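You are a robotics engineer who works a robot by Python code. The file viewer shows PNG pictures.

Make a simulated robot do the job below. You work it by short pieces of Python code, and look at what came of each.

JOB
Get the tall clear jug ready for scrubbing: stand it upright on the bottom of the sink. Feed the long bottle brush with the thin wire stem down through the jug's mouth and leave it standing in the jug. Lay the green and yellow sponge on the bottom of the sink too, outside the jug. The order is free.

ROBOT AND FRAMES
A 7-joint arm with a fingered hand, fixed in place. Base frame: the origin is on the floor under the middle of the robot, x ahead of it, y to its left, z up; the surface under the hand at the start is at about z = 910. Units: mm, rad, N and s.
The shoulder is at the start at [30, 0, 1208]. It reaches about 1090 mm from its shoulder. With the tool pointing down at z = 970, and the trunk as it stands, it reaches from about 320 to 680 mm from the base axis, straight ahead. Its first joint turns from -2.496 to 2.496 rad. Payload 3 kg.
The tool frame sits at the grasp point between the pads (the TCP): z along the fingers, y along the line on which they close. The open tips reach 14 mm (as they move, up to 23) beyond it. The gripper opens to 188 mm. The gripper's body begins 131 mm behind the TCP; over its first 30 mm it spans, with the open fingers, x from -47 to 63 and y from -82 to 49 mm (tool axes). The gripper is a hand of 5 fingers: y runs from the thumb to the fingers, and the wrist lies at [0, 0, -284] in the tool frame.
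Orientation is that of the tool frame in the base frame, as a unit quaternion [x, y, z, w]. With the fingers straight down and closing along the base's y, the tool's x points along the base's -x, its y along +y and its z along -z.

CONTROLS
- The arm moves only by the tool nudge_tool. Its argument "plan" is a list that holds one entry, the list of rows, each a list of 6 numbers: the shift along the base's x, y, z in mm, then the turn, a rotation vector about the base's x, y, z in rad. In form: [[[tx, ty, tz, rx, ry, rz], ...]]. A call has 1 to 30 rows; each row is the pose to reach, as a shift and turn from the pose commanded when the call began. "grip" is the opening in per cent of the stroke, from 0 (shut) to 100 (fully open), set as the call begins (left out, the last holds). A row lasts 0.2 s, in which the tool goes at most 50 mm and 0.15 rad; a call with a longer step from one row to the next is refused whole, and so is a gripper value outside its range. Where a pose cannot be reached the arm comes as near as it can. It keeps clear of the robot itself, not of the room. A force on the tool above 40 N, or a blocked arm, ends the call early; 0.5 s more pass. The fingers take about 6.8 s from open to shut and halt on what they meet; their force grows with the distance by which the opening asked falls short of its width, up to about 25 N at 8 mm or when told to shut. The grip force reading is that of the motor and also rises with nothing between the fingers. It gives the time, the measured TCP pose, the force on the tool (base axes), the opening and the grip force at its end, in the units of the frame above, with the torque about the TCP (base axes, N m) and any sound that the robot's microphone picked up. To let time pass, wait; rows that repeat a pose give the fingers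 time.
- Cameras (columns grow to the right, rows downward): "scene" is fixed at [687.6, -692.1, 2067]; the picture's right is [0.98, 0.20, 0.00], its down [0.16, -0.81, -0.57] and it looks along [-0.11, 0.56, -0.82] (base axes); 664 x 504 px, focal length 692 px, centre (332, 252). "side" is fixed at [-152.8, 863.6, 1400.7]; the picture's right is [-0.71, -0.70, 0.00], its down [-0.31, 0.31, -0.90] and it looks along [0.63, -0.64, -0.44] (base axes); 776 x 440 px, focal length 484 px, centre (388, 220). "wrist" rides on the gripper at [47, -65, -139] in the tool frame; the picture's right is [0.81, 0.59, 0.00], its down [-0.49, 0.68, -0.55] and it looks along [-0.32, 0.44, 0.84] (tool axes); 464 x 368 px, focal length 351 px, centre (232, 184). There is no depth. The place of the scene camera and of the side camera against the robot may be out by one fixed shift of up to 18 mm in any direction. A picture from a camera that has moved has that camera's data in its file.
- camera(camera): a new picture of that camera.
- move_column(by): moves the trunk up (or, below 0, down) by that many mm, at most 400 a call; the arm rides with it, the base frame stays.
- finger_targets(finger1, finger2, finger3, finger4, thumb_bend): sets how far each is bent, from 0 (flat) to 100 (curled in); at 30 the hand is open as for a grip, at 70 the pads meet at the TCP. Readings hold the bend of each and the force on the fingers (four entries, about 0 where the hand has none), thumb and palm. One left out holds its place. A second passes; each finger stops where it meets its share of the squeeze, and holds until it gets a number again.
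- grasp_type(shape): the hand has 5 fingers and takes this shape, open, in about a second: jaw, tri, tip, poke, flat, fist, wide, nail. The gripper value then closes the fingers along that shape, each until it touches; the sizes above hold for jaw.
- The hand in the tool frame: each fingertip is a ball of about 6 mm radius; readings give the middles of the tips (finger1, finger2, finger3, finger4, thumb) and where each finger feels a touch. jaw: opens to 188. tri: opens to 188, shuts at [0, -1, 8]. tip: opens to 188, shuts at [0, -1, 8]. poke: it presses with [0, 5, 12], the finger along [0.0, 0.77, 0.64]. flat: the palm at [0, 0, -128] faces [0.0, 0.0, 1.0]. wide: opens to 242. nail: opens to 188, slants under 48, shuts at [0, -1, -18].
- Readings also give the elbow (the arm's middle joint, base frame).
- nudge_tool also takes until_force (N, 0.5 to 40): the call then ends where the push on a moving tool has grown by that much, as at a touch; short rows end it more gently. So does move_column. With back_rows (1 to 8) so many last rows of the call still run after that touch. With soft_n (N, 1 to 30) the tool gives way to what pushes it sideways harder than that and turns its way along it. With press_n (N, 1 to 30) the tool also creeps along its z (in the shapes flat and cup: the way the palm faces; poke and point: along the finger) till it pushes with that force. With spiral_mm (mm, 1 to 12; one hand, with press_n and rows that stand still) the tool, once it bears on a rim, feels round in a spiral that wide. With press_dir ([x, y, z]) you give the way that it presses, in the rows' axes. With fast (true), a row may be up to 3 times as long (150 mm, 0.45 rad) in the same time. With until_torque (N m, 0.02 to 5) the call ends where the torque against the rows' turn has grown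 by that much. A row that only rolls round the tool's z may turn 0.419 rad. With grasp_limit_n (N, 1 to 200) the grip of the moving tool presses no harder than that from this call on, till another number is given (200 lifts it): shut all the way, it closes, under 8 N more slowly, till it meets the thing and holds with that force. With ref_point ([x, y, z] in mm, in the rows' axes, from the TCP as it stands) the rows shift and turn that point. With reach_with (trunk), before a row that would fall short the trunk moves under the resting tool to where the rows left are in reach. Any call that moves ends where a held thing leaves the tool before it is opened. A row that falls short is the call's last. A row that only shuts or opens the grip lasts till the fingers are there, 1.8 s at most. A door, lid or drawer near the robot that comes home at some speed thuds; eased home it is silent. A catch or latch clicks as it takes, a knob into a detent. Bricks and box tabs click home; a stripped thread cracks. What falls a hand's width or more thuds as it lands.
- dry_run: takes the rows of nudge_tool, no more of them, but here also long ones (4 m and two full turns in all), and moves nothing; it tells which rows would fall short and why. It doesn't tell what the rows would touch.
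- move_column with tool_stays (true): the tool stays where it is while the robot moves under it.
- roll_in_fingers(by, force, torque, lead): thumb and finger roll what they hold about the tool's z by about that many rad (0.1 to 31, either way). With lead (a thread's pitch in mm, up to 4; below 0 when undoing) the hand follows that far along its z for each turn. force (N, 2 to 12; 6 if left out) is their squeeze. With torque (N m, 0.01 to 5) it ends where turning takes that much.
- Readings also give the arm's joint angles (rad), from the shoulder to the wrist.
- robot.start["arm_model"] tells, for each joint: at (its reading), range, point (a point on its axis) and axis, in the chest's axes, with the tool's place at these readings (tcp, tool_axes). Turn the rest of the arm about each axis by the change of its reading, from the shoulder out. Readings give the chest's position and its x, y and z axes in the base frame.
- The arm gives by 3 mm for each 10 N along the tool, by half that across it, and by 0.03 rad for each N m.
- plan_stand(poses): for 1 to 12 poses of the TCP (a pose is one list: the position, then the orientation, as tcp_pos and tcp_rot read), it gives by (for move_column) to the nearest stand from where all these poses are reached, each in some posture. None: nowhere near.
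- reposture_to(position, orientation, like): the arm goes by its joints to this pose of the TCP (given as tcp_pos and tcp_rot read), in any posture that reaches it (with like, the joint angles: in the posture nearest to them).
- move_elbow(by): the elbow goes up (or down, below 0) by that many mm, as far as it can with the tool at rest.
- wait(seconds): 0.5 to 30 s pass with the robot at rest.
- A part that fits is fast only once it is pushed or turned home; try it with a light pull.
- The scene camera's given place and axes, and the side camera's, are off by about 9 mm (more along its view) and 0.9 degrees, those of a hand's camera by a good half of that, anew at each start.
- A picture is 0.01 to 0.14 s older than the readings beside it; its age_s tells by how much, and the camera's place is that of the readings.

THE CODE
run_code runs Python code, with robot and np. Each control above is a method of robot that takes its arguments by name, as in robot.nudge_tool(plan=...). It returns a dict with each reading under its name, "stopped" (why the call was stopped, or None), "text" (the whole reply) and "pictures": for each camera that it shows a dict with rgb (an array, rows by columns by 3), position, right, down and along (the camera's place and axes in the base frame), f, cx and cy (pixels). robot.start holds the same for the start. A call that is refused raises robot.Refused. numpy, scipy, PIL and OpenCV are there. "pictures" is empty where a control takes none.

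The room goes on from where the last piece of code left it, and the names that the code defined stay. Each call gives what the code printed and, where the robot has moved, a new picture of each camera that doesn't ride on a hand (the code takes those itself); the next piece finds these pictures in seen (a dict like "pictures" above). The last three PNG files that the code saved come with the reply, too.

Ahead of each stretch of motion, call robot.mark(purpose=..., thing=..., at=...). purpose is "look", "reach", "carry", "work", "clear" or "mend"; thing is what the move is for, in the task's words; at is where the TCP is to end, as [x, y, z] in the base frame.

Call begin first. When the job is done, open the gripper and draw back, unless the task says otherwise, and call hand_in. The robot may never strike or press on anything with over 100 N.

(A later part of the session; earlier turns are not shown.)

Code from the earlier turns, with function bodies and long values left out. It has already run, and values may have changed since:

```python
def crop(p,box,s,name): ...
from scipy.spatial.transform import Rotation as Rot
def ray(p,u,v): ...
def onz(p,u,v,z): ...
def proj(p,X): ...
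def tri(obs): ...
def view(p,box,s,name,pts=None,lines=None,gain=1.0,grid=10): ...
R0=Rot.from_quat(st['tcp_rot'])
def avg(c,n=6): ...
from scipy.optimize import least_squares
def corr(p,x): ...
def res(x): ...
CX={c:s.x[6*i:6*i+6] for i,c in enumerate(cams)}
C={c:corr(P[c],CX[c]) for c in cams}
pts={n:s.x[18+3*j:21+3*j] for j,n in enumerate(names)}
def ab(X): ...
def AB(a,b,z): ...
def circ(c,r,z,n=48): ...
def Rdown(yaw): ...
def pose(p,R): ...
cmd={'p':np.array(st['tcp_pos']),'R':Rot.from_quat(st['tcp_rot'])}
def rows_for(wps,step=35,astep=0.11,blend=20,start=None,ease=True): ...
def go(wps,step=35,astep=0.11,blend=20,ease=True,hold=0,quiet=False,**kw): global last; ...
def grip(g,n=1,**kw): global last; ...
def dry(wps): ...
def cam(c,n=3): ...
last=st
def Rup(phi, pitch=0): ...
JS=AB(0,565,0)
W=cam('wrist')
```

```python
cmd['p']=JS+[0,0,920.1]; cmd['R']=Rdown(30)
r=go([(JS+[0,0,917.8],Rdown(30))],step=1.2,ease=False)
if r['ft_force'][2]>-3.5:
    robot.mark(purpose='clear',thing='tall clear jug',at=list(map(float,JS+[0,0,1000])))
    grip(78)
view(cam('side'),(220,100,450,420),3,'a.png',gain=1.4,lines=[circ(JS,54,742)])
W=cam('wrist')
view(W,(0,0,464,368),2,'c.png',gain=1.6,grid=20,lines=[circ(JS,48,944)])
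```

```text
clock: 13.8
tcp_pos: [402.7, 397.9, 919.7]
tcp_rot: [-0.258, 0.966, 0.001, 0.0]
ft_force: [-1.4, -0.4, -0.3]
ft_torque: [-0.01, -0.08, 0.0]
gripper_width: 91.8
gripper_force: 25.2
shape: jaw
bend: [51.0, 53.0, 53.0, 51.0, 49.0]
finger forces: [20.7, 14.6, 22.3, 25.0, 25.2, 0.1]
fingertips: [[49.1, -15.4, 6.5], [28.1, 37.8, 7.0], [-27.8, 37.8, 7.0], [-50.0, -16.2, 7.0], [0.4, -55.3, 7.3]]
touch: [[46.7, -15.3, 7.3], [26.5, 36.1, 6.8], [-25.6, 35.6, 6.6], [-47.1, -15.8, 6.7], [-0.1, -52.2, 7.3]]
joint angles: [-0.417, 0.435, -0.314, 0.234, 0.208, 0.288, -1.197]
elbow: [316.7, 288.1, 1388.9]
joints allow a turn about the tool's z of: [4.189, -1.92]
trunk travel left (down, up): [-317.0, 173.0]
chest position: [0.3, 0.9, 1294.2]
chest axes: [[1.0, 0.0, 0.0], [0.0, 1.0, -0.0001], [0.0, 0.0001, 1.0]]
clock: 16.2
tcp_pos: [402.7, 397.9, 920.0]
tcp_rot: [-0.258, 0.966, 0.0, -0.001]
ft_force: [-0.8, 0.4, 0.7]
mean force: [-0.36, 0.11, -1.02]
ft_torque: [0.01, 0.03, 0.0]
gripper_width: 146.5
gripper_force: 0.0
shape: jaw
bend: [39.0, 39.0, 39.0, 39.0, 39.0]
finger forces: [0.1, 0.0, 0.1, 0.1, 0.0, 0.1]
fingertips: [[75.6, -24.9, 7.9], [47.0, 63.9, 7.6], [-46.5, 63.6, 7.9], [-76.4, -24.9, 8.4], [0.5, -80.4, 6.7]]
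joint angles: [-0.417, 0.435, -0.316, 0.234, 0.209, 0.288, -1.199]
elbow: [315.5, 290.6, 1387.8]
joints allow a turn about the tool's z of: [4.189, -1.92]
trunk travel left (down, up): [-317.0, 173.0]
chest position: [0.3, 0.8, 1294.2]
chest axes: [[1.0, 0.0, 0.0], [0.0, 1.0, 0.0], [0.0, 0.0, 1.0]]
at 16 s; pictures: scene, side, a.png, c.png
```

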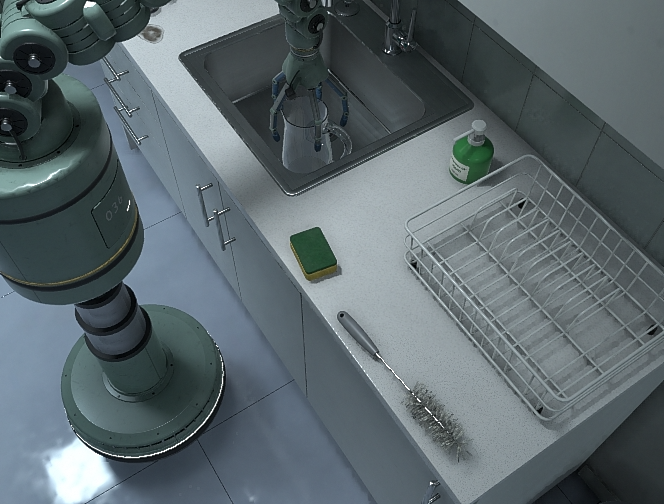

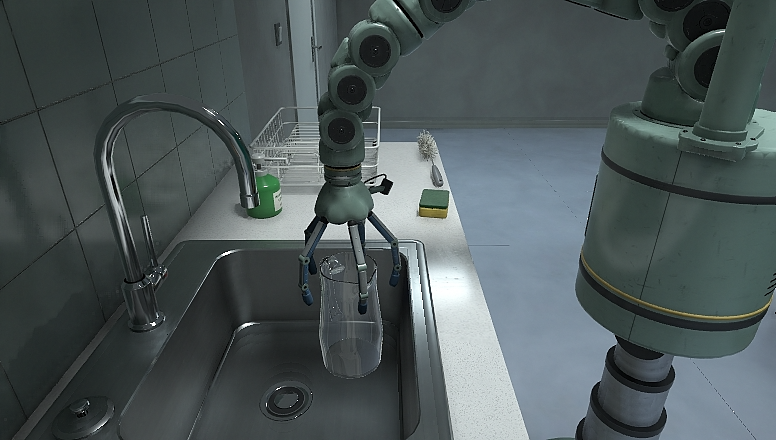

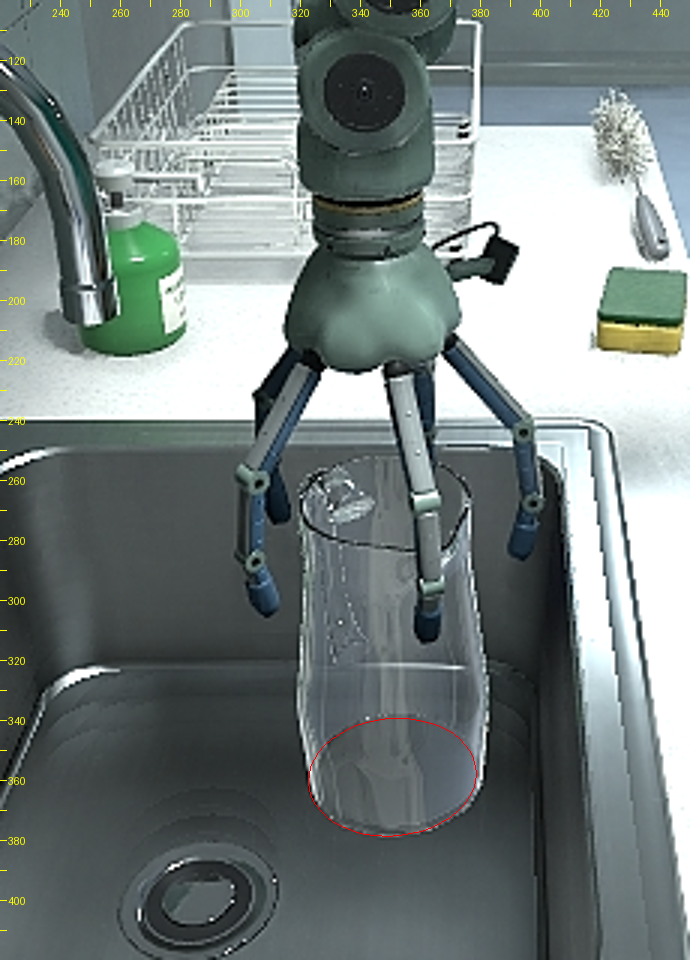

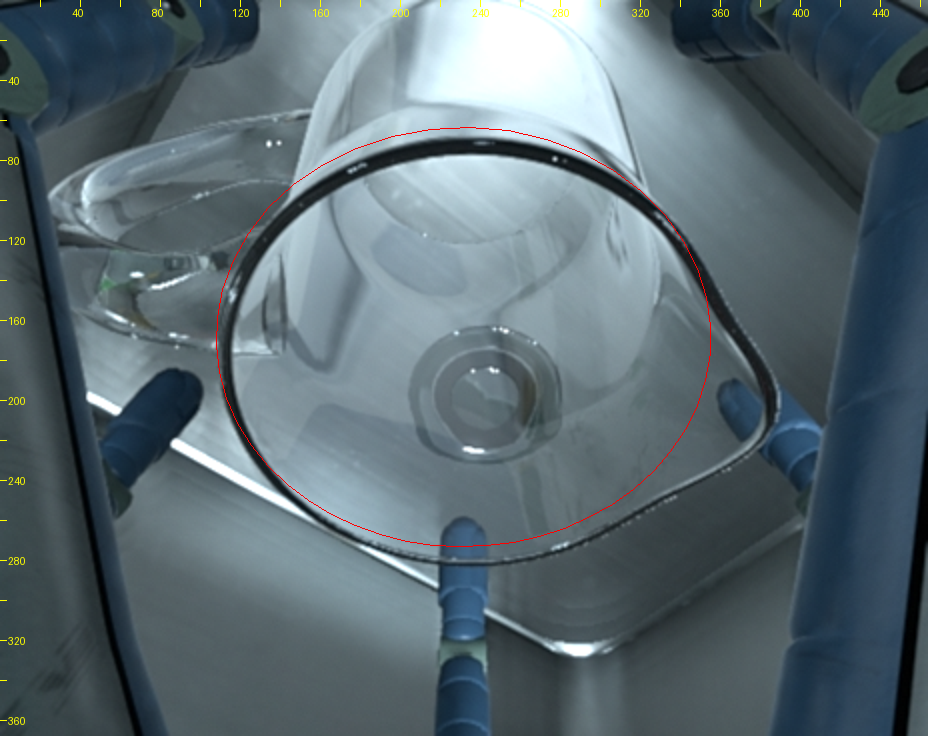

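```python
for z in [941,944,947]:
    Q=np.array([onz(W,*uv,z)[:2] for uv in [(113.5,180),(145,105),(240,72.5),(320,100),(150,250),(240,281),(195,274)]])
    f=least_squares(lambda x:np.linalg.norm(Q-x[:2],axis=1)-x[2],[400,400,45]); print(z,np.round(f.x,1),np.round(np.abs(f.fun).max(),1))
SP=np.mean([pts[n] for n in ['s1','s2','s3','s4']],0); SP[2]=0; print(SP)
robot.mark(purpose='clear',thing='tall clear jug',at=list(map(float,JS+[0,0,985])))
r=go([(JS+[0,0,985],Rdown(30))],step=30,quiet=True)
print(r['stopped'],r['tcp_pos'],r['ft_force'])
robot.mark(purpose='reach',thing='green and yellow sponge',at=list(map(float,SP+[0,0,931])))
wp=[(SP+[0,0,1000],Rdown(-55)),(SP+[0,0,931],Rdown(-55))]
d=dry(wp)
if 'every row' in d['text']:
    r=go(wp,step=38,astep=0.13,blend=18,grip=70)
W=cam('wrist')
view(W,(0,0,464,368),2,'c.png',gain=1.6,grid=20,lines=[[pts[n] for n in ['s1','s2','s3','s4','s1']]])
view(cam('side'),(370,100,490,250),5,'a.png',gain=1.1)
```

```text
941 [399.9 403.6  50.2] 0.6
944 [399.7 401.6  48.9] 0.6
947 [399.5 399.5  47.6] 0.6
[495.27242063  44.13068507   0.        ]
None [403.4, 396.8, 986.1] [0.2, 0.5, -0.1]
every row is in reach
fingertips at the last pose, as now bent (base frame): [[432.0, 92.0, 923.0], [522.0, 119.0, 923.0], [575.0, 43.0, 923.0], [519.0, -32.0, 923.0], [431.0, -2.0, 924.0]]
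clock: 21.2
tcp_pos: [494.1, 43.7, 930.3]
tcp_rot: [0.462, 0.887, 0.0, -0.002]
ft_force: [0.0, -0.2, 0.8]
ft_torque: [0.01, -0.03, 0.05]
gripper_width: 130.4
gripper_force: 0.1
shape: jaw
bend: [42.0, 42.0, 42.0, 42.0, 42.0]
finger forces: [0.0, 0.0, 0.0, 0.0, 0.0, 0.1]
fingertips: [[68.4, -21.4, 8.1], [41.8, 57.9, 7.2], [-43.0, 58.6, 8.3], [-67.9, -21.3, 8.3], [0.3, -72.3, 7.1]]
joint angles: [0.063, 0.353, -0.176, 0.394, 0.356, 0.169, -0.679]
elbow: [408.0, 47.8, 1432.4]
joints allow a turn about the tool's z of: [3.665, -2.618]
trunk travel left (down, up): [-317.0, 173.0]
chest position: [0.3, 0.8, 1294.2]
chest axes: [[1.0, 0.0, 0.0], [0.0, 1.0, 0.0], [0.0, 0.0, 1.0]]
at 21 s; pictures: scene, side, c.png, a.png
```

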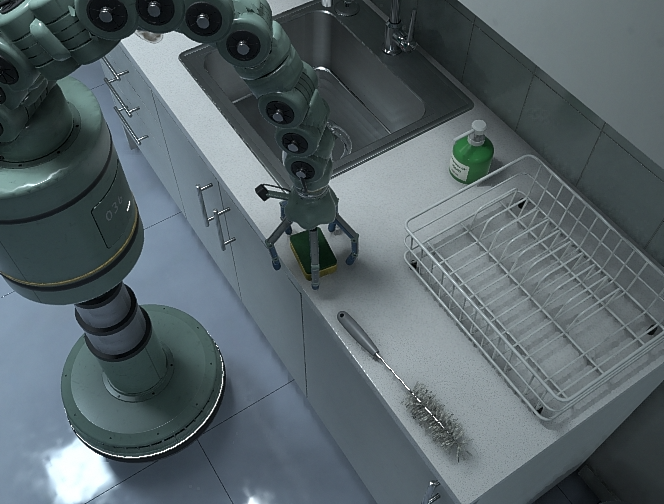

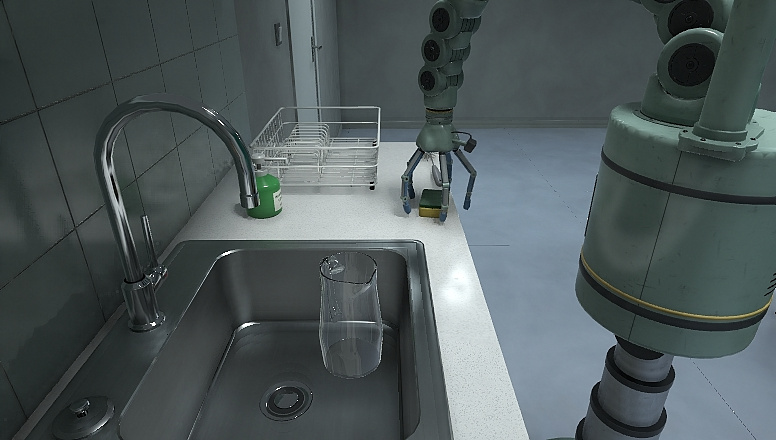

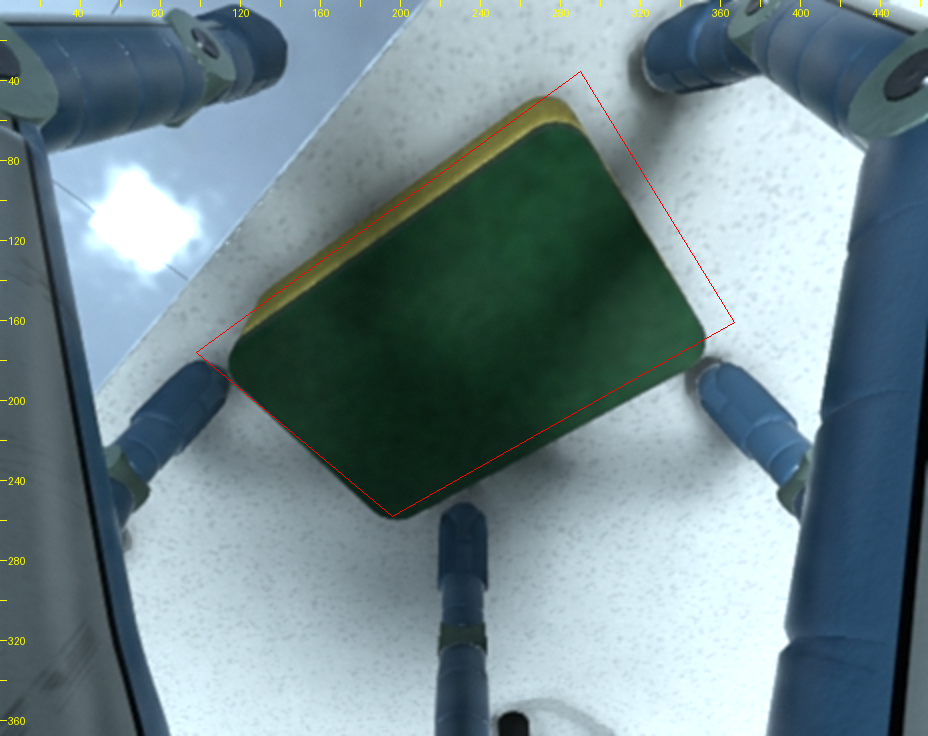

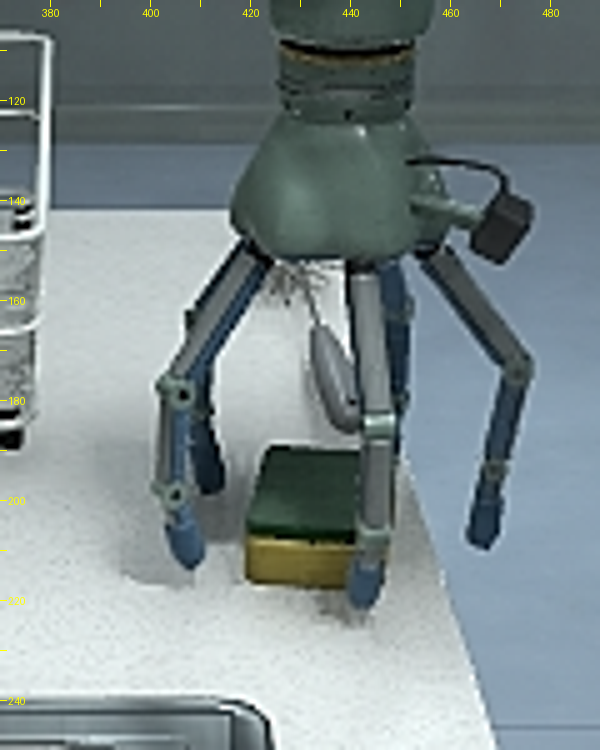

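```python
JR=np.array([399.7,401.0,945])
r=grip(0,n=2,grasp_limit_n=10)
W=cam('wrist')
view(W,(0,0,464,368),2,'c.png',gain=1.6,grid=20)
SS=AB(-205,565,0)
d=dry([(SP+[0,0,1010],Rdown(-55)),(AB(0,500,1015),Rdown(-25)),(SS+[0,0,1000],Rdown(0)),(SS+[0,0,900],Rdown(0)),(SS+[0,0,830],Rdown(0)),(SS+[0,0,755],Rdown(0))])
```

```text
clock: 25.9
tcp_pos: [494.5, 43.8, 930.6]
tcp_rot: [0.461, 0.887, 0.001, 0.0]
ft_force: [0.0, 0.1, 0.2]
mean force: [0.06, 0.02, -0.04]
ft_torque: [0.0, 0.01, 0.02]
gripper_width: 46.1
gripper_force: 10.1
shape: jaw
bend: [57.0, 62.0, 60.0, 56.0, 64.0]
finger forces: [0.0, 0.0, 0.0, 0.0, 0.0, 0.0]
fingertips: [[35.6, -10.2, 6.0], [14.6, 20.5, 5.7], [-16.6, 23.4, 5.4], [-37.3, -11.9, 5.9], [-0.2, -18.5, 6.4]]
joint angles: [0.061, 0.353, -0.175, 0.394, 0.356, 0.168, -0.681]
elbow: [408.0, 47.8, 1432.4]
joints allow a turn about the tool's z of: [3.665, -2.618]
trunk travel left (down, up): [-317.0, 173.0]
chest position: [0.3, 0.8, 1294.2]
chest axes: [[1.0, 0.0, 0.0], [0.0, 1.0, 0.0], [0.0, 0.0, 1.0]]
would fall short: row 6 (row 6: joint 2 at its end (1 is at the shoulder); short by 8.0 mm and 0.0 rad; the last pose is in reach with the trunk moved by -50.0 mm; with reach_with the robot looks for a place from which the rows are in reach)
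fingertips at the last pose, as now bent (base frame): [[226.0, 532.0, 749.0], [244.0, 562.0, 749.0], [274.0, 565.0, 749.0], [291.0, 532.0, 749.0], [258.0, 528.0, 750.0]]
at 26 s; pictures: scene, side, c.png
```

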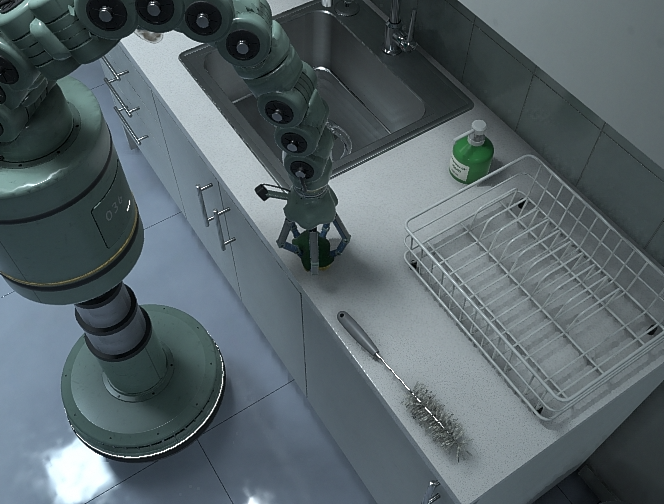

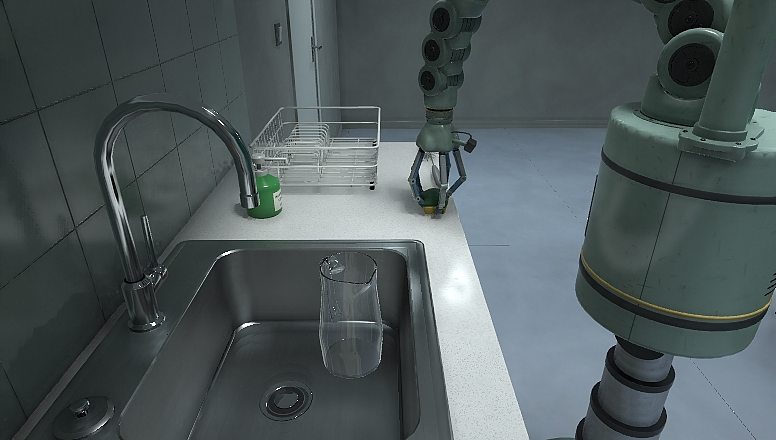

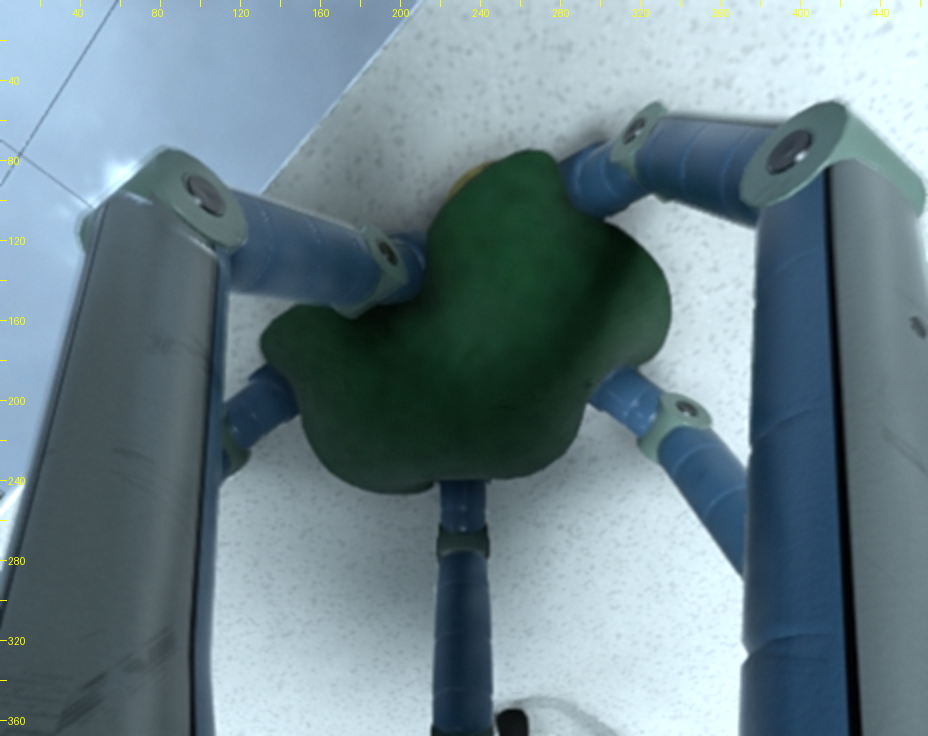

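```python
SS=AB(-185,555,0)
d=dry([(SP+[0,0,1005],Rdown(-55)),(AB(0,480,1010),Rdown(-65)),(SS+[0,0,1000],Rdown(-70)),(SS+[0,0,900],Rdown(-70)),(SS+[0,0,830],Rdown(-70)),(SS+[0,0,758],Rdown(-70))])
if 'every row' in d['text']:
    robot.mark(purpose='carry',thing='green and yellow sponge',at=list(map(float,SS+[0,0,763])))
    r=go([(SP+[0,0,1005],Rdown(-55)),(AB(0,480,1010),Rdown(-65)),(SS+[0,0,1000],Rdown(-70)),(SS+[0,0,790],Rdown(-70))],step=38,blend=25)
    W=cam('wrist')
    view(W,(0,0,464,368),2,'c.png',gain=1.6,grid=20)
    view(cam('scene'),(170,0,400,200),4,'a.png',gain=1.4)
```

```text
every row is in reach
fingertips at the last pose, as now bent (base frame): [[244.0, 548.0, 752.0], [278.0, 542.0, 752.0], [291.0, 514.0, 752.0], [266.0, 487.0, 752.0], [251.0, 517.0, 753.0]]
clock: 31.7
tcp_pos: [265.2, 521.8, 790.8]
tcp_rot: [0.573, 0.82, 0.0, 0.001]
ft_force: [0.4, -0.1, -0.4]
ft_torque: [0.02, 0.0, -0.01]
gripper_width: 22.1
gripper_force: 10.1
shape: jaw
bend: [61.0, 68.0, 67.0, 61.0, 69.0]
finger forces: [0.1, 0.0, 0.0, 0.0, 0.0, 0.0]
fingertips: [[25.7, -8.0, 6.4], [6.8, 10.3, 4.9], [-7.9, 12.1, 4.1], [-26.6, -8.6, 6.2], [-0.1, -3.7, 5.2]]
joint angles: [-0.841, 0.604, -0.202, 0.101, -0.115, 0.316, 0.953]
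elbow: [225.5, 379.0, 1246.8]
joints allow a turn about the tool's z of: [2.269, -4.014]
trunk travel left (down, up): [-317.0, 173.0]
chest position: [0.5, 0.7, 1293.9]
chest axes: [[1.0, 0.0, -0.0002], [0.0, 1.0, 0.0001], [0.0002, -0.0001, 1.0]]
at 32 s; pictures: scene, side, c.png, a.png
```

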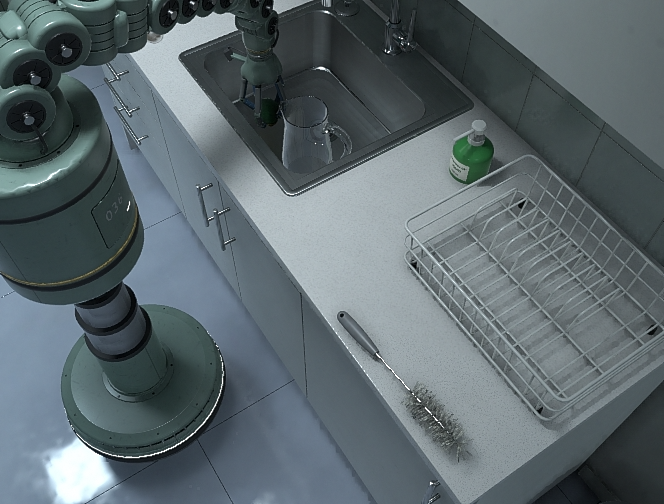

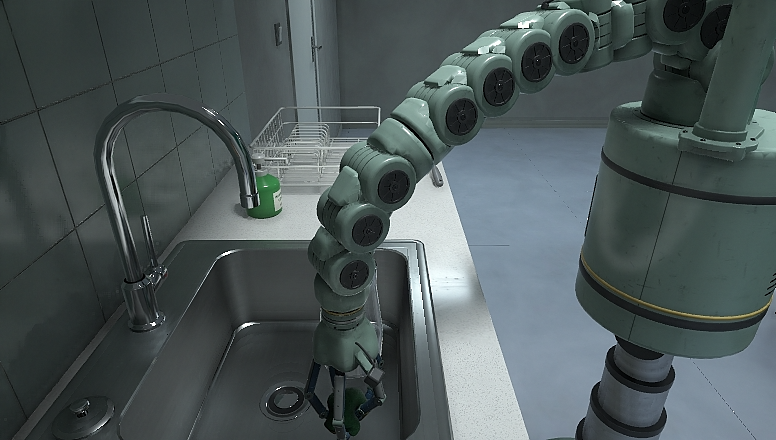

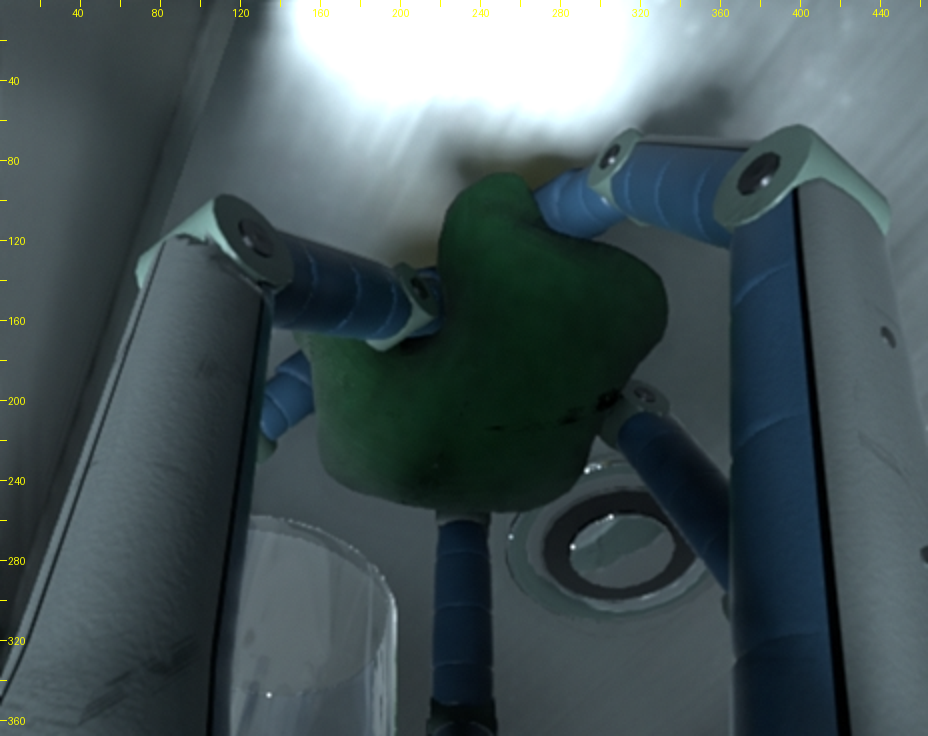

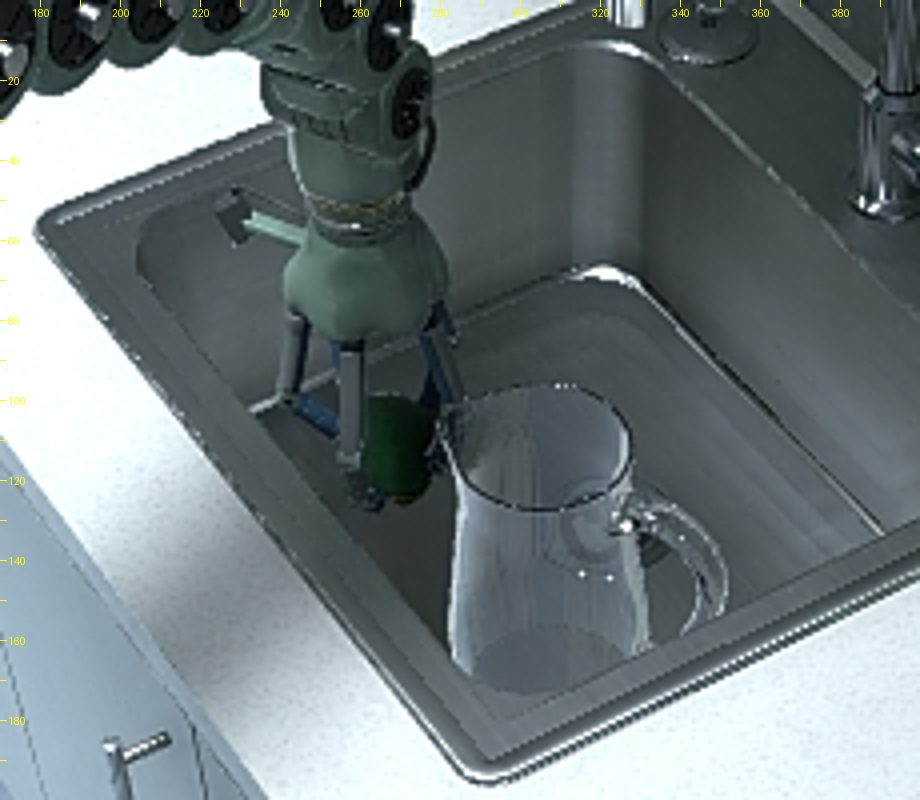

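```python
r=go([(SS+[0,0,761],Rdown(-70))],step=5,ease=False,until_force=3)
robot.mark(purpose='clear',thing='green and yellow sponge',at=list(map(float,SS+[0,0,1000])))
r=grip(61,n=2)
W=cam('wrist')
view(W,(0,0,464,368),2,'c.png',gain=1.8,grid=20)
view(cam('scene'),(170,0,400,200),4,'a.png',gain=1.4)
S=cam('scene',6)
view(S,(325,300,400,375),12,'b.png',gain=1.3)
```

```text
clock: 33.5
tcp_pos: [264.5, 521.6, 761.0]
tcp_rot: [0.572, 0.82, 0.0, 0.001]
ft_force: [-0.1, 0.5, -0.5]
ft_torque: [0.02, 0.0, 0.01]
gripper_width: 22.1
gripper_force: 9.8
shape: jaw
bend: [61.0, 68.0, 67.0, 61.0, 69.0]
finger forces: [0.0, 0.0, 0.0, 0.0, 0.0, 0.0]
fingertips: [[25.7, -8.0, 6.4], [6.8, 10.3, 4.9], [-7.9, 12.1, 4.1], [-26.6, -8.6, 6.2], [-0.1, -3.7, 5.2]]
joint angles: [-0.984, 0.628, -0.106, 0.082, -0.084, 0.311, 0.885]
elbow: [213.0, 381.4, 1221.7]
joints allow a turn about the tool's z of: [1.745, -3.84]
trunk travel left (down, up): [-317.0, 173.0]
chest position: [0.4, 0.7, 1293.8]
chest axes: [[1.0, 0.0, -0.0001], [0.0, 1.0, 0.0], [0.0001, 0.0, 1.0]]
clock: 34.7
tcp_pos: [264.6, 521.6, 761.1]
tcp_rot: [0.572, 0.82, 0.0, 0.001]
ft_force: [-0.5, 0.5, 0.6]
mean force: [0.01, -0.11, -0.7]
ft_torque: [0.02, 0.01, 0.01]
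gripper_width: 117.2
gripper_force: 0.1
shape: jaw
bend: [45.0, 45.0, 45.0, 45.0, 44.0]
finger forces: [0.0, 0.1, 0.1, 0.0, 0.0, 0.0]
fingertips: [[60.4, -19.5, 7.8], [38.4, 51.7, 6.3], [-37.8, 51.8, 6.8], [-61.2, -19.7, 6.4], [-0.3, -64.0, 6.7]]
joint angles: [-0.983, 0.628, -0.106, 0.082, -0.086, 0.311, 0.885]
elbow: [217.4, 382.0, 1223.3]
joints allow a turn about the tool's z of: [1.745, -3.84]
trunk travel left (down, up): [-317.0, 173.0]
chest position: [0.3, 0.8, 1293.8]
chest axes: [[1.0, 0.0, 0.0], [0.0, 1.0, 0.0], [0.0, 0.0, 1.0]]
at 35 s; pictures: scene, side, c.png, a.png, b.png
```

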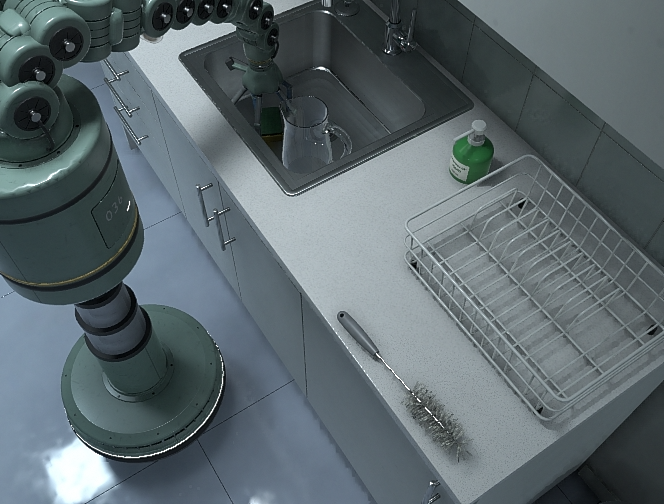

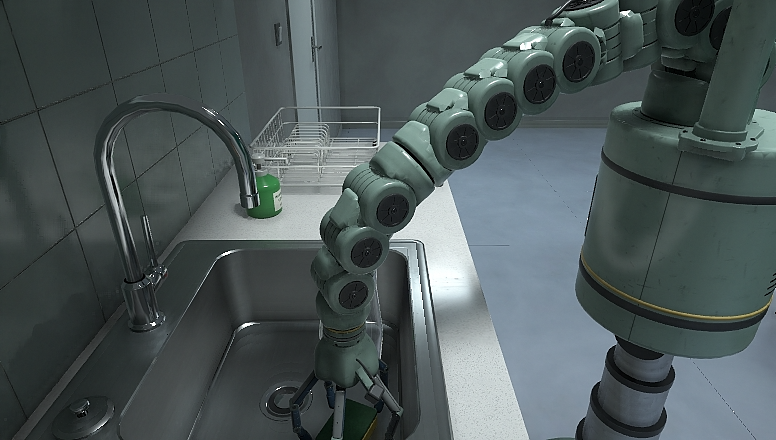

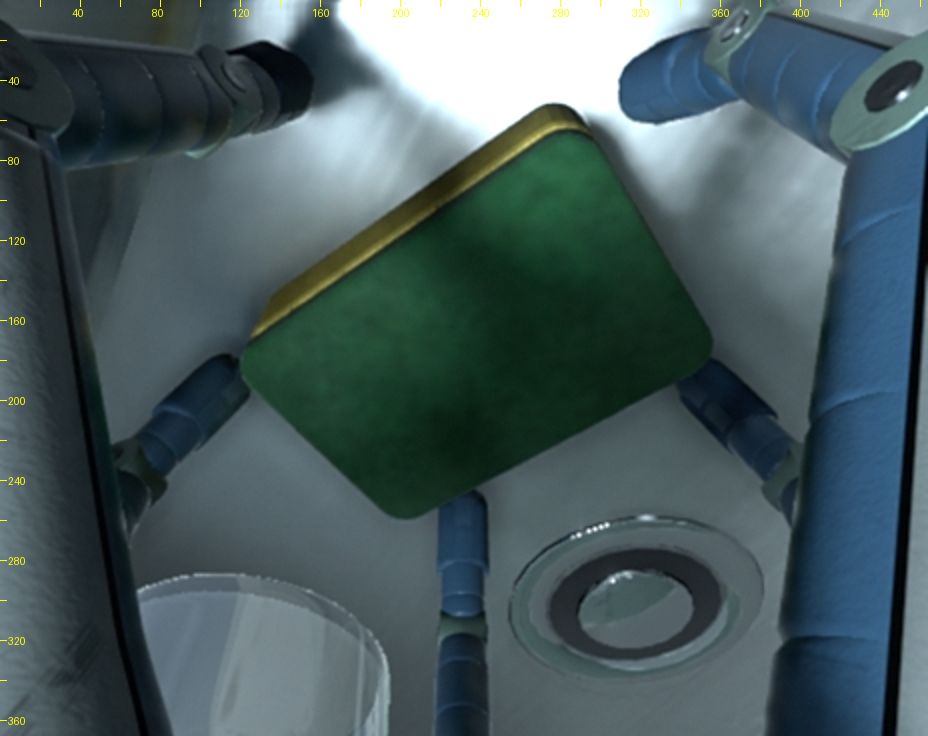

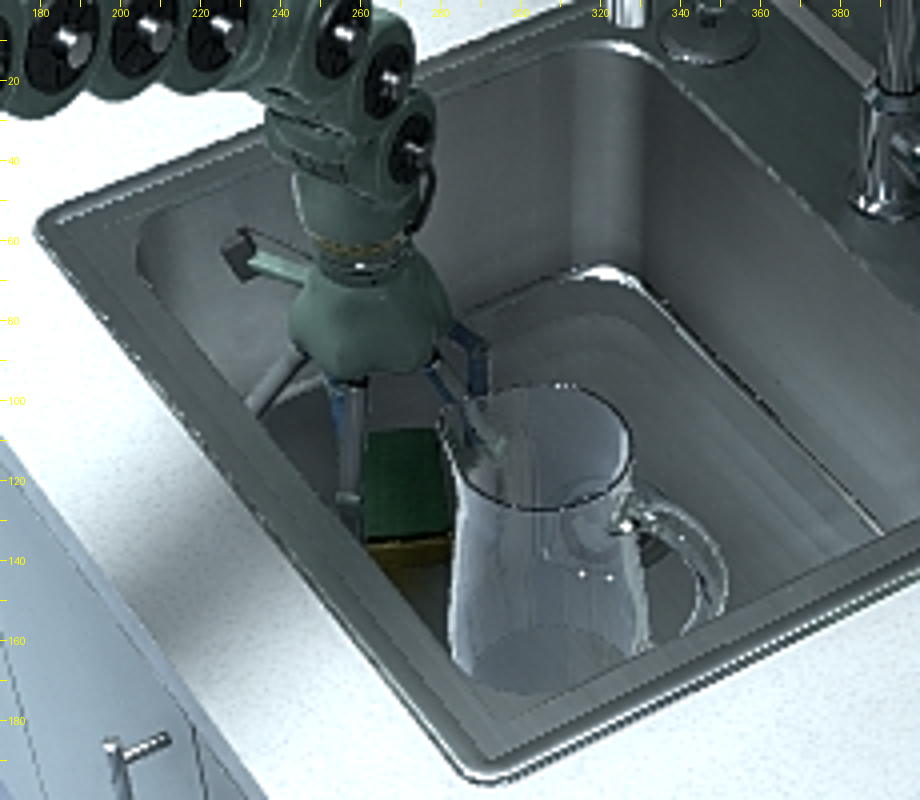

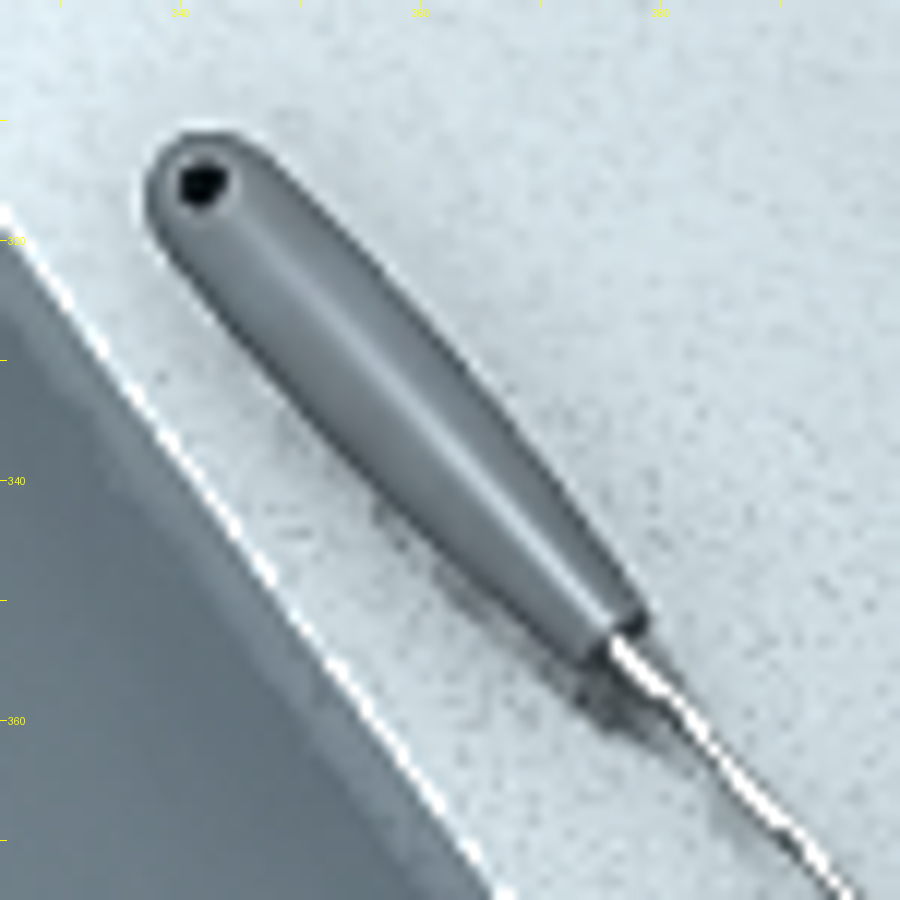

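```python
r=go([(SS+[0,0,995],Rdown(-70))],step=40,quiet=True)
print(r['stopped'],r['tcp_pos'],r['ft_force'])
BH=AB(507,351,0)
robot.mark(purpose='reach',thing='long bottle brush',at=list(map(float,BH+[0,0,929])))
wp=[(AB(100,480,1015),Rdown(-58)),(BH+[0,0,1010],Rdown(-41.7)),(BH+[0,0,970],Rdown(-41.7))]
d=dry(wp)
if 'every row' in d['text'] and not r['stopped']:
    r=go(wp,step=42,blend=18,grip=55,grasp_limit_n=200)
W1=cam('wrist')
bl=[AB(451.2,354.6,921),AB(560.3,361.6,929),AB(780,374.6,942)]
view(W1,(0,0,464,368),2.5,'c.png',gain=1.4,grid=20,lines=[bl],pts=bl+[pts['hole']])
view(cam('side'),(380,100,490,220),7,'a.png',gain=1.1)
```

```text
None [266.2, 520.3, 996.4] [-0.1, 0.5, 0.9]
every row is in reach
fingertips at the last pose, as now bent (base frame): [[548.0, -88.0, 962.0], [613.0, -49.0, 963.0], [670.0, -100.0, 963.0], [639.0, -169.0, 963.0], [565.0, -161.0, 963.0]]
clock: 41.3
tcp_pos: [605.6, -112.3, 970.6]
tcp_rot: [0.355, 0.935, 0.001, -0.001]
ft_force: [-0.1, 0.5, 1.0]
ft_torque: [-0.02, 0.03, -0.02]
gripper_width: 102.7
gripper_force: 0.1
shape: jaw
bend: [48.0, 48.0, 48.0, 48.0, 48.0]
finger forces: [0.0, 0.1, 0.0, 0.0, 0.1, 0.1]
fingertips: [[56.0, -17.9, 8.3], [33.9, 45.5, 7.1], [-33.4, 47.2, 6.8], [-55.1, -17.1, 7.3], [-0.3, -58.7, 6.8]]
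joint angles: [-0.243, 0.452, 0.314, 0.147, -0.134, 0.387, -1.166]
elbow: [441.4, -61.5, 1401.1]
joints allow a turn about the tool's z of: [4.189, -1.92]
trunk travel left (down, up): [-317.0, 173.0]
chest position: [0.5, -0.5, 1291.7]
chest axes: [[1.0, 0.0, 0.0], [0.0, 1.0, 0.0], [0.0, 0.0, 1.0]]
at 41 s; pictures: scene, side, c.png, a.png
```

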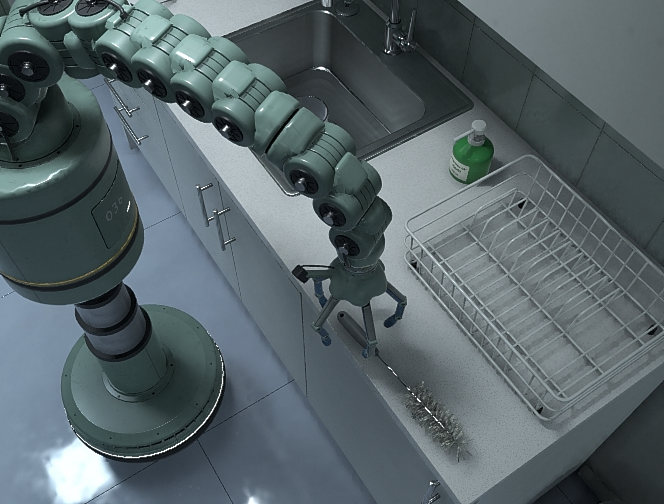

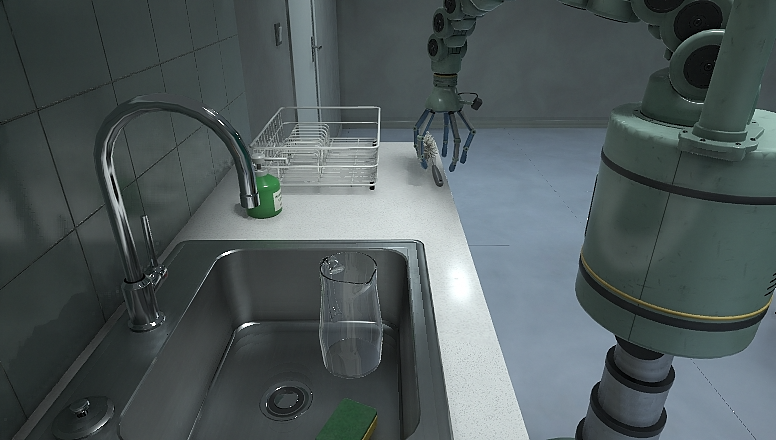

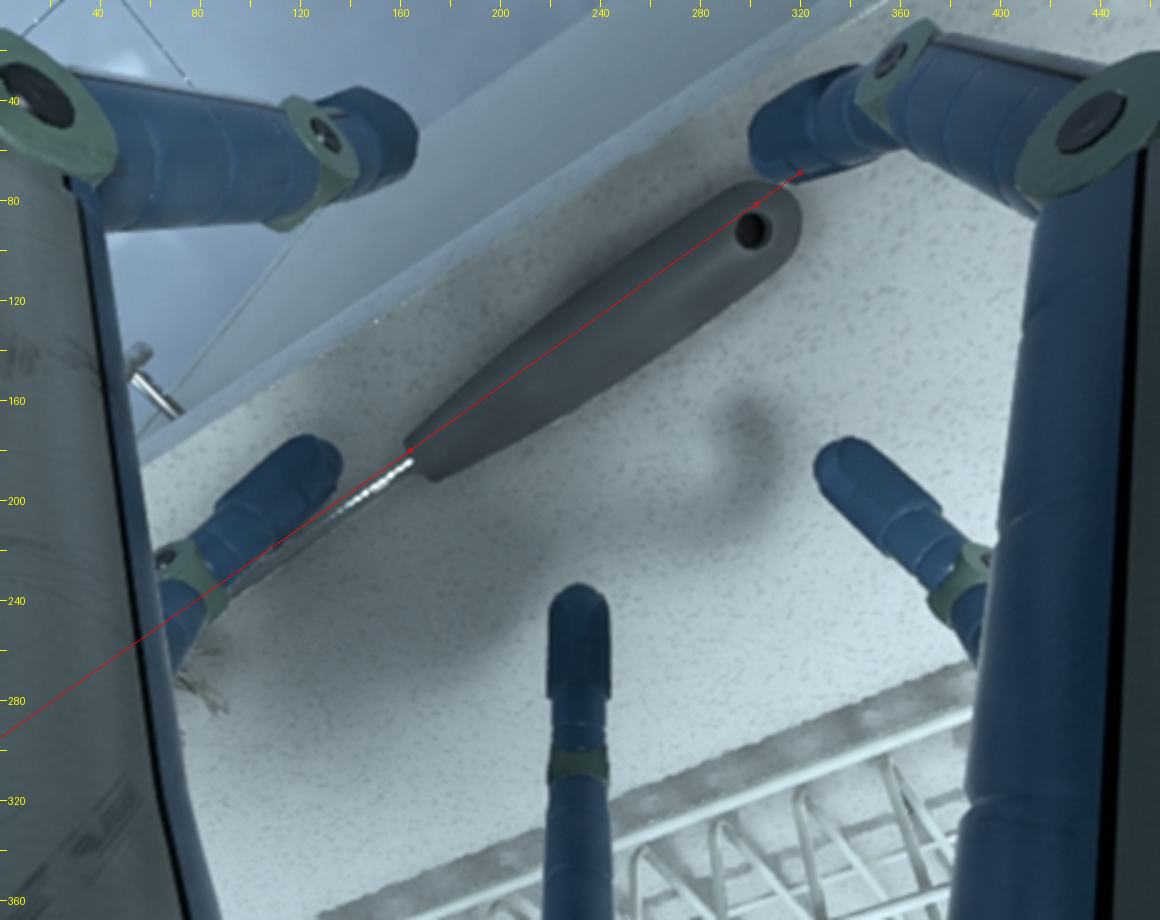

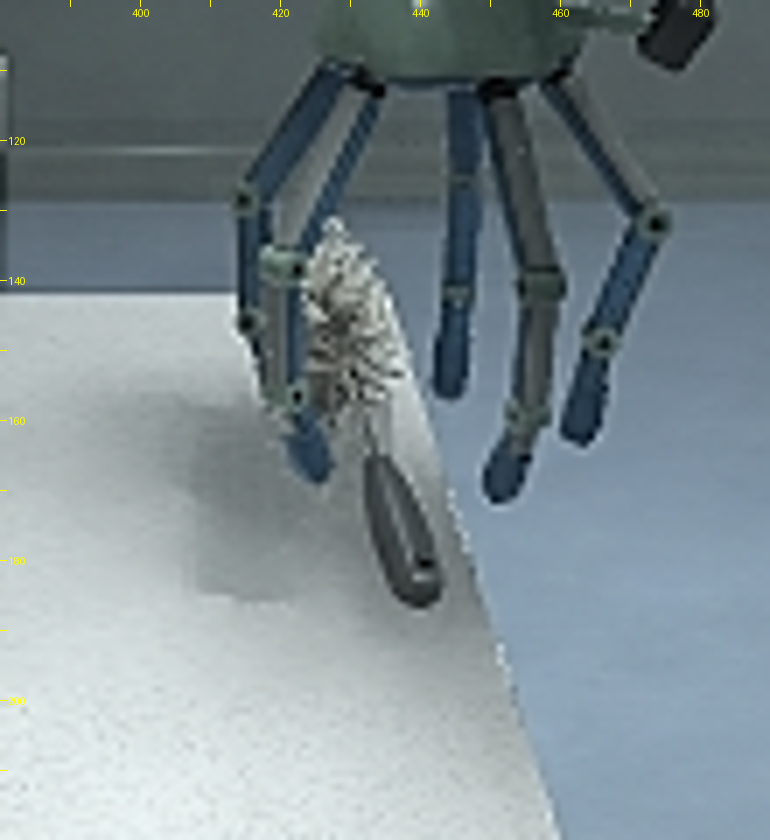

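```python
for nm,o in [('hole',[(W1,301,92),(C['scene'],341.8,315.4),(C['side'],440.7,180)]),('junc',[(W1,166,184),(C['scene'],375.8,353.1),(C['side'],433.5,165.5)])]:
    X,e=tri(o); print(nm,X,ab(X),e)
for uv,z in [((316,80),920),((302,90),921),((245,130),924),((166,184),928),((134,205),930),((92,234),933)]:
    print(uv,ab(onz(W1,*uv,z)))
print([ab(onz(W1,*uv,924)) for uv in [(232,112.5),(259,147.5)]])
print([ab(onz(W1,*uv,910)) for uv in [(150,129),(345,6)]])
```

```text
hole [578.28316831 -79.83792485 927.17006907] [463.7 354.6 927.2] [array([-0.2, -6.8]), array([ 1., -0.]), array([-0.5, -0.5])]
junc [ 651.82964241 -142.58327625  930.45099914] [560.1 362.7 930.5] [array([-0.8, -1.3]), array([ 1. , -0.6]), array([0.4, 0.1])]
(316, 80) [455.5 359.1 920. ]
(302, 90) [464.3 359.6 921. ]
(245, 130) [502.4 361.8 924. ]
(166, 184) [561.5 364.8 928. ]
(134, 205) [587.5 365.5 930. ]
(92, 234) [624.7 367.3 933. ]
[array([503. , 348.9, 924. ]), array([501.3, 375.9, 924. ])]
[array([554.2, 335.3, 910. ]), array([426.3, 336.4, 910. ])]
at 41 s; pictures: none, as the robot has not moved
```

```python
def tipsw(r): return Rot.from_quat(r['tcp_rot']).apply(np.array(r['fingertips']))+r['tcp_pos']
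T=tipsw(last); print(proj(W1,T)); Wraw=avg('wrist',1); print(proj(Wraw,T))
def ball(p,X,r=6): return [X+r*(np.cos(t)*p['right']+np.sin(t)*p['down']) for t in np.linspace(0,6.29,20)]
view(W1,(80,10,390,290),4,'c.png',gain=1.6,grid=20,lines=[ball(W1,t) for t in T])
```

```text
[[315.83012328  43.70756355]
 [339.13912053 181.06190495]
 [231.64933175 243.48148218]
 [120.33663965 184.56143584]
 [140.59757114  45.59538447]]
[[319.23325542  52.14110574]
 [341.32878915 187.08917529]
 [233.97600186 248.14437472]
 [123.79469797 189.8948733 ]
 [145.21835023  53.5412231 ]]
at 41 s; pictures: c.png
```

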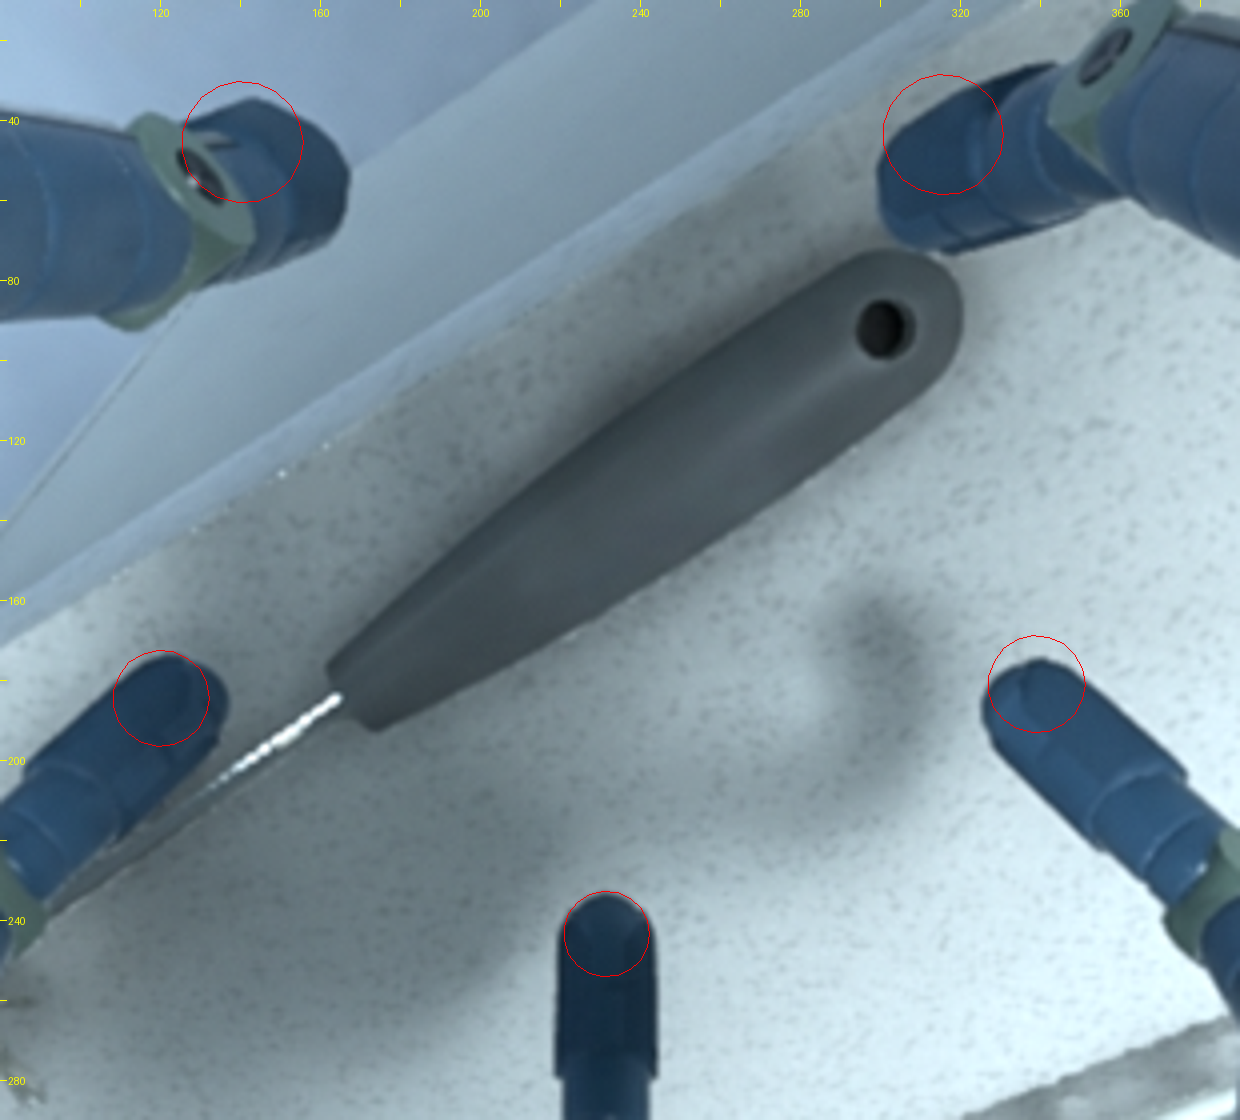

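```python
ob=np.array([(315,56),(338,187),(231.3,245),(124.5,186.5),(150.5,55)])
f=least_squares(lambda x:np.r_[((proj(corr(Wraw,x),T)-ob)/2).ravel(),x[:3]/3.5,x[3:]/0.006],np.zeros(6),x_scale=[1,1,1,.002,.002,.002]); print(f.x,f.fun.round(1))
Rt=Rot.from_quat(last['tcp_rot'])*R0.inv(); CX['wrist']=np.r_[Rt.inv().apply(f.x[:3]),Rt.inv().apply(f.x[3:])]
W1=cam('wrist')
for nm,o in [('hole',[(W1,301,92),(C['scene'],341.8,315.4),(C['side'],440.7,180)]),('junc',[(W1,166,184),(C['scene'],375.8,353.1),(C['side'],433.5,165.5)])]:
    X,e=tri(o); print(nm,X,ab(X),e)
for uv,z in [((316,80),920),((302,90),921),((245,130),924),((166,184),928),((134,205),930),((92,234),933)]:
    print(uv,ab(onz(W1,*uv,z)))
print([ab(onz(W1,*uv,924)) for uv in [(232,112.5),(259,147.5)]])
print([ab(onz(W1,*uv,910)) for uv in [(150,129),(345,6)]])
S2=cam('side',6)
view(S2,(300,230,400,390),6,'a.png',gain=1.5,lines=[circ([400,398.5],48,945),circ([400,398.5],54,741)])
view(S,(265,80,365,180),8,'b.png',gain=1.5,lines=[circ([400,398.5],48,945)])
```

```text
[-1.90414017e+00 -3.43096369e-01  4.47265827e+00 -1.36382107e-03
  5.67373083e-05  5.76287667e-03] [ 0.6 -0.4 -0.3 -0.4  0.7  0.2  0.6  0.6 -1.3  0.2 -0.5 -0.1  1.3 -0.2
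  0.   1. ]
hole [577.08802189 -80.03827949 926.57696628] [463.  353.6 926.6] [array([ 0.4, -1.9]), array([0.3, 0.1]), array([-0.1, -0.1])]
junc [ 651.5902431  -143.48015606  930.16904263] [560.5 361.9 930.2] [array([1. , 0.6]), array([ 0.8, -0.1]), array([0.6, 0.1])]
(316, 80) [453.7 355.3 920. ]
(302, 90) [462.7 355.9 921. ]
(245, 130) [501.5 358.5 924. ]
(166, 184) [561.9 362.2 928. ]
(134, 205) [588.5 363.1 930. ]
(92, 234) [626.7 365.4 933. ]
[array([502.2, 345.3, 924. ]), array([500.2, 372.9, 924. ])]
[array([554.6, 331.9, 910. ]), array([424.2, 331.8, 910. ])]
at 41 s; pictures: a.png, b.png
```

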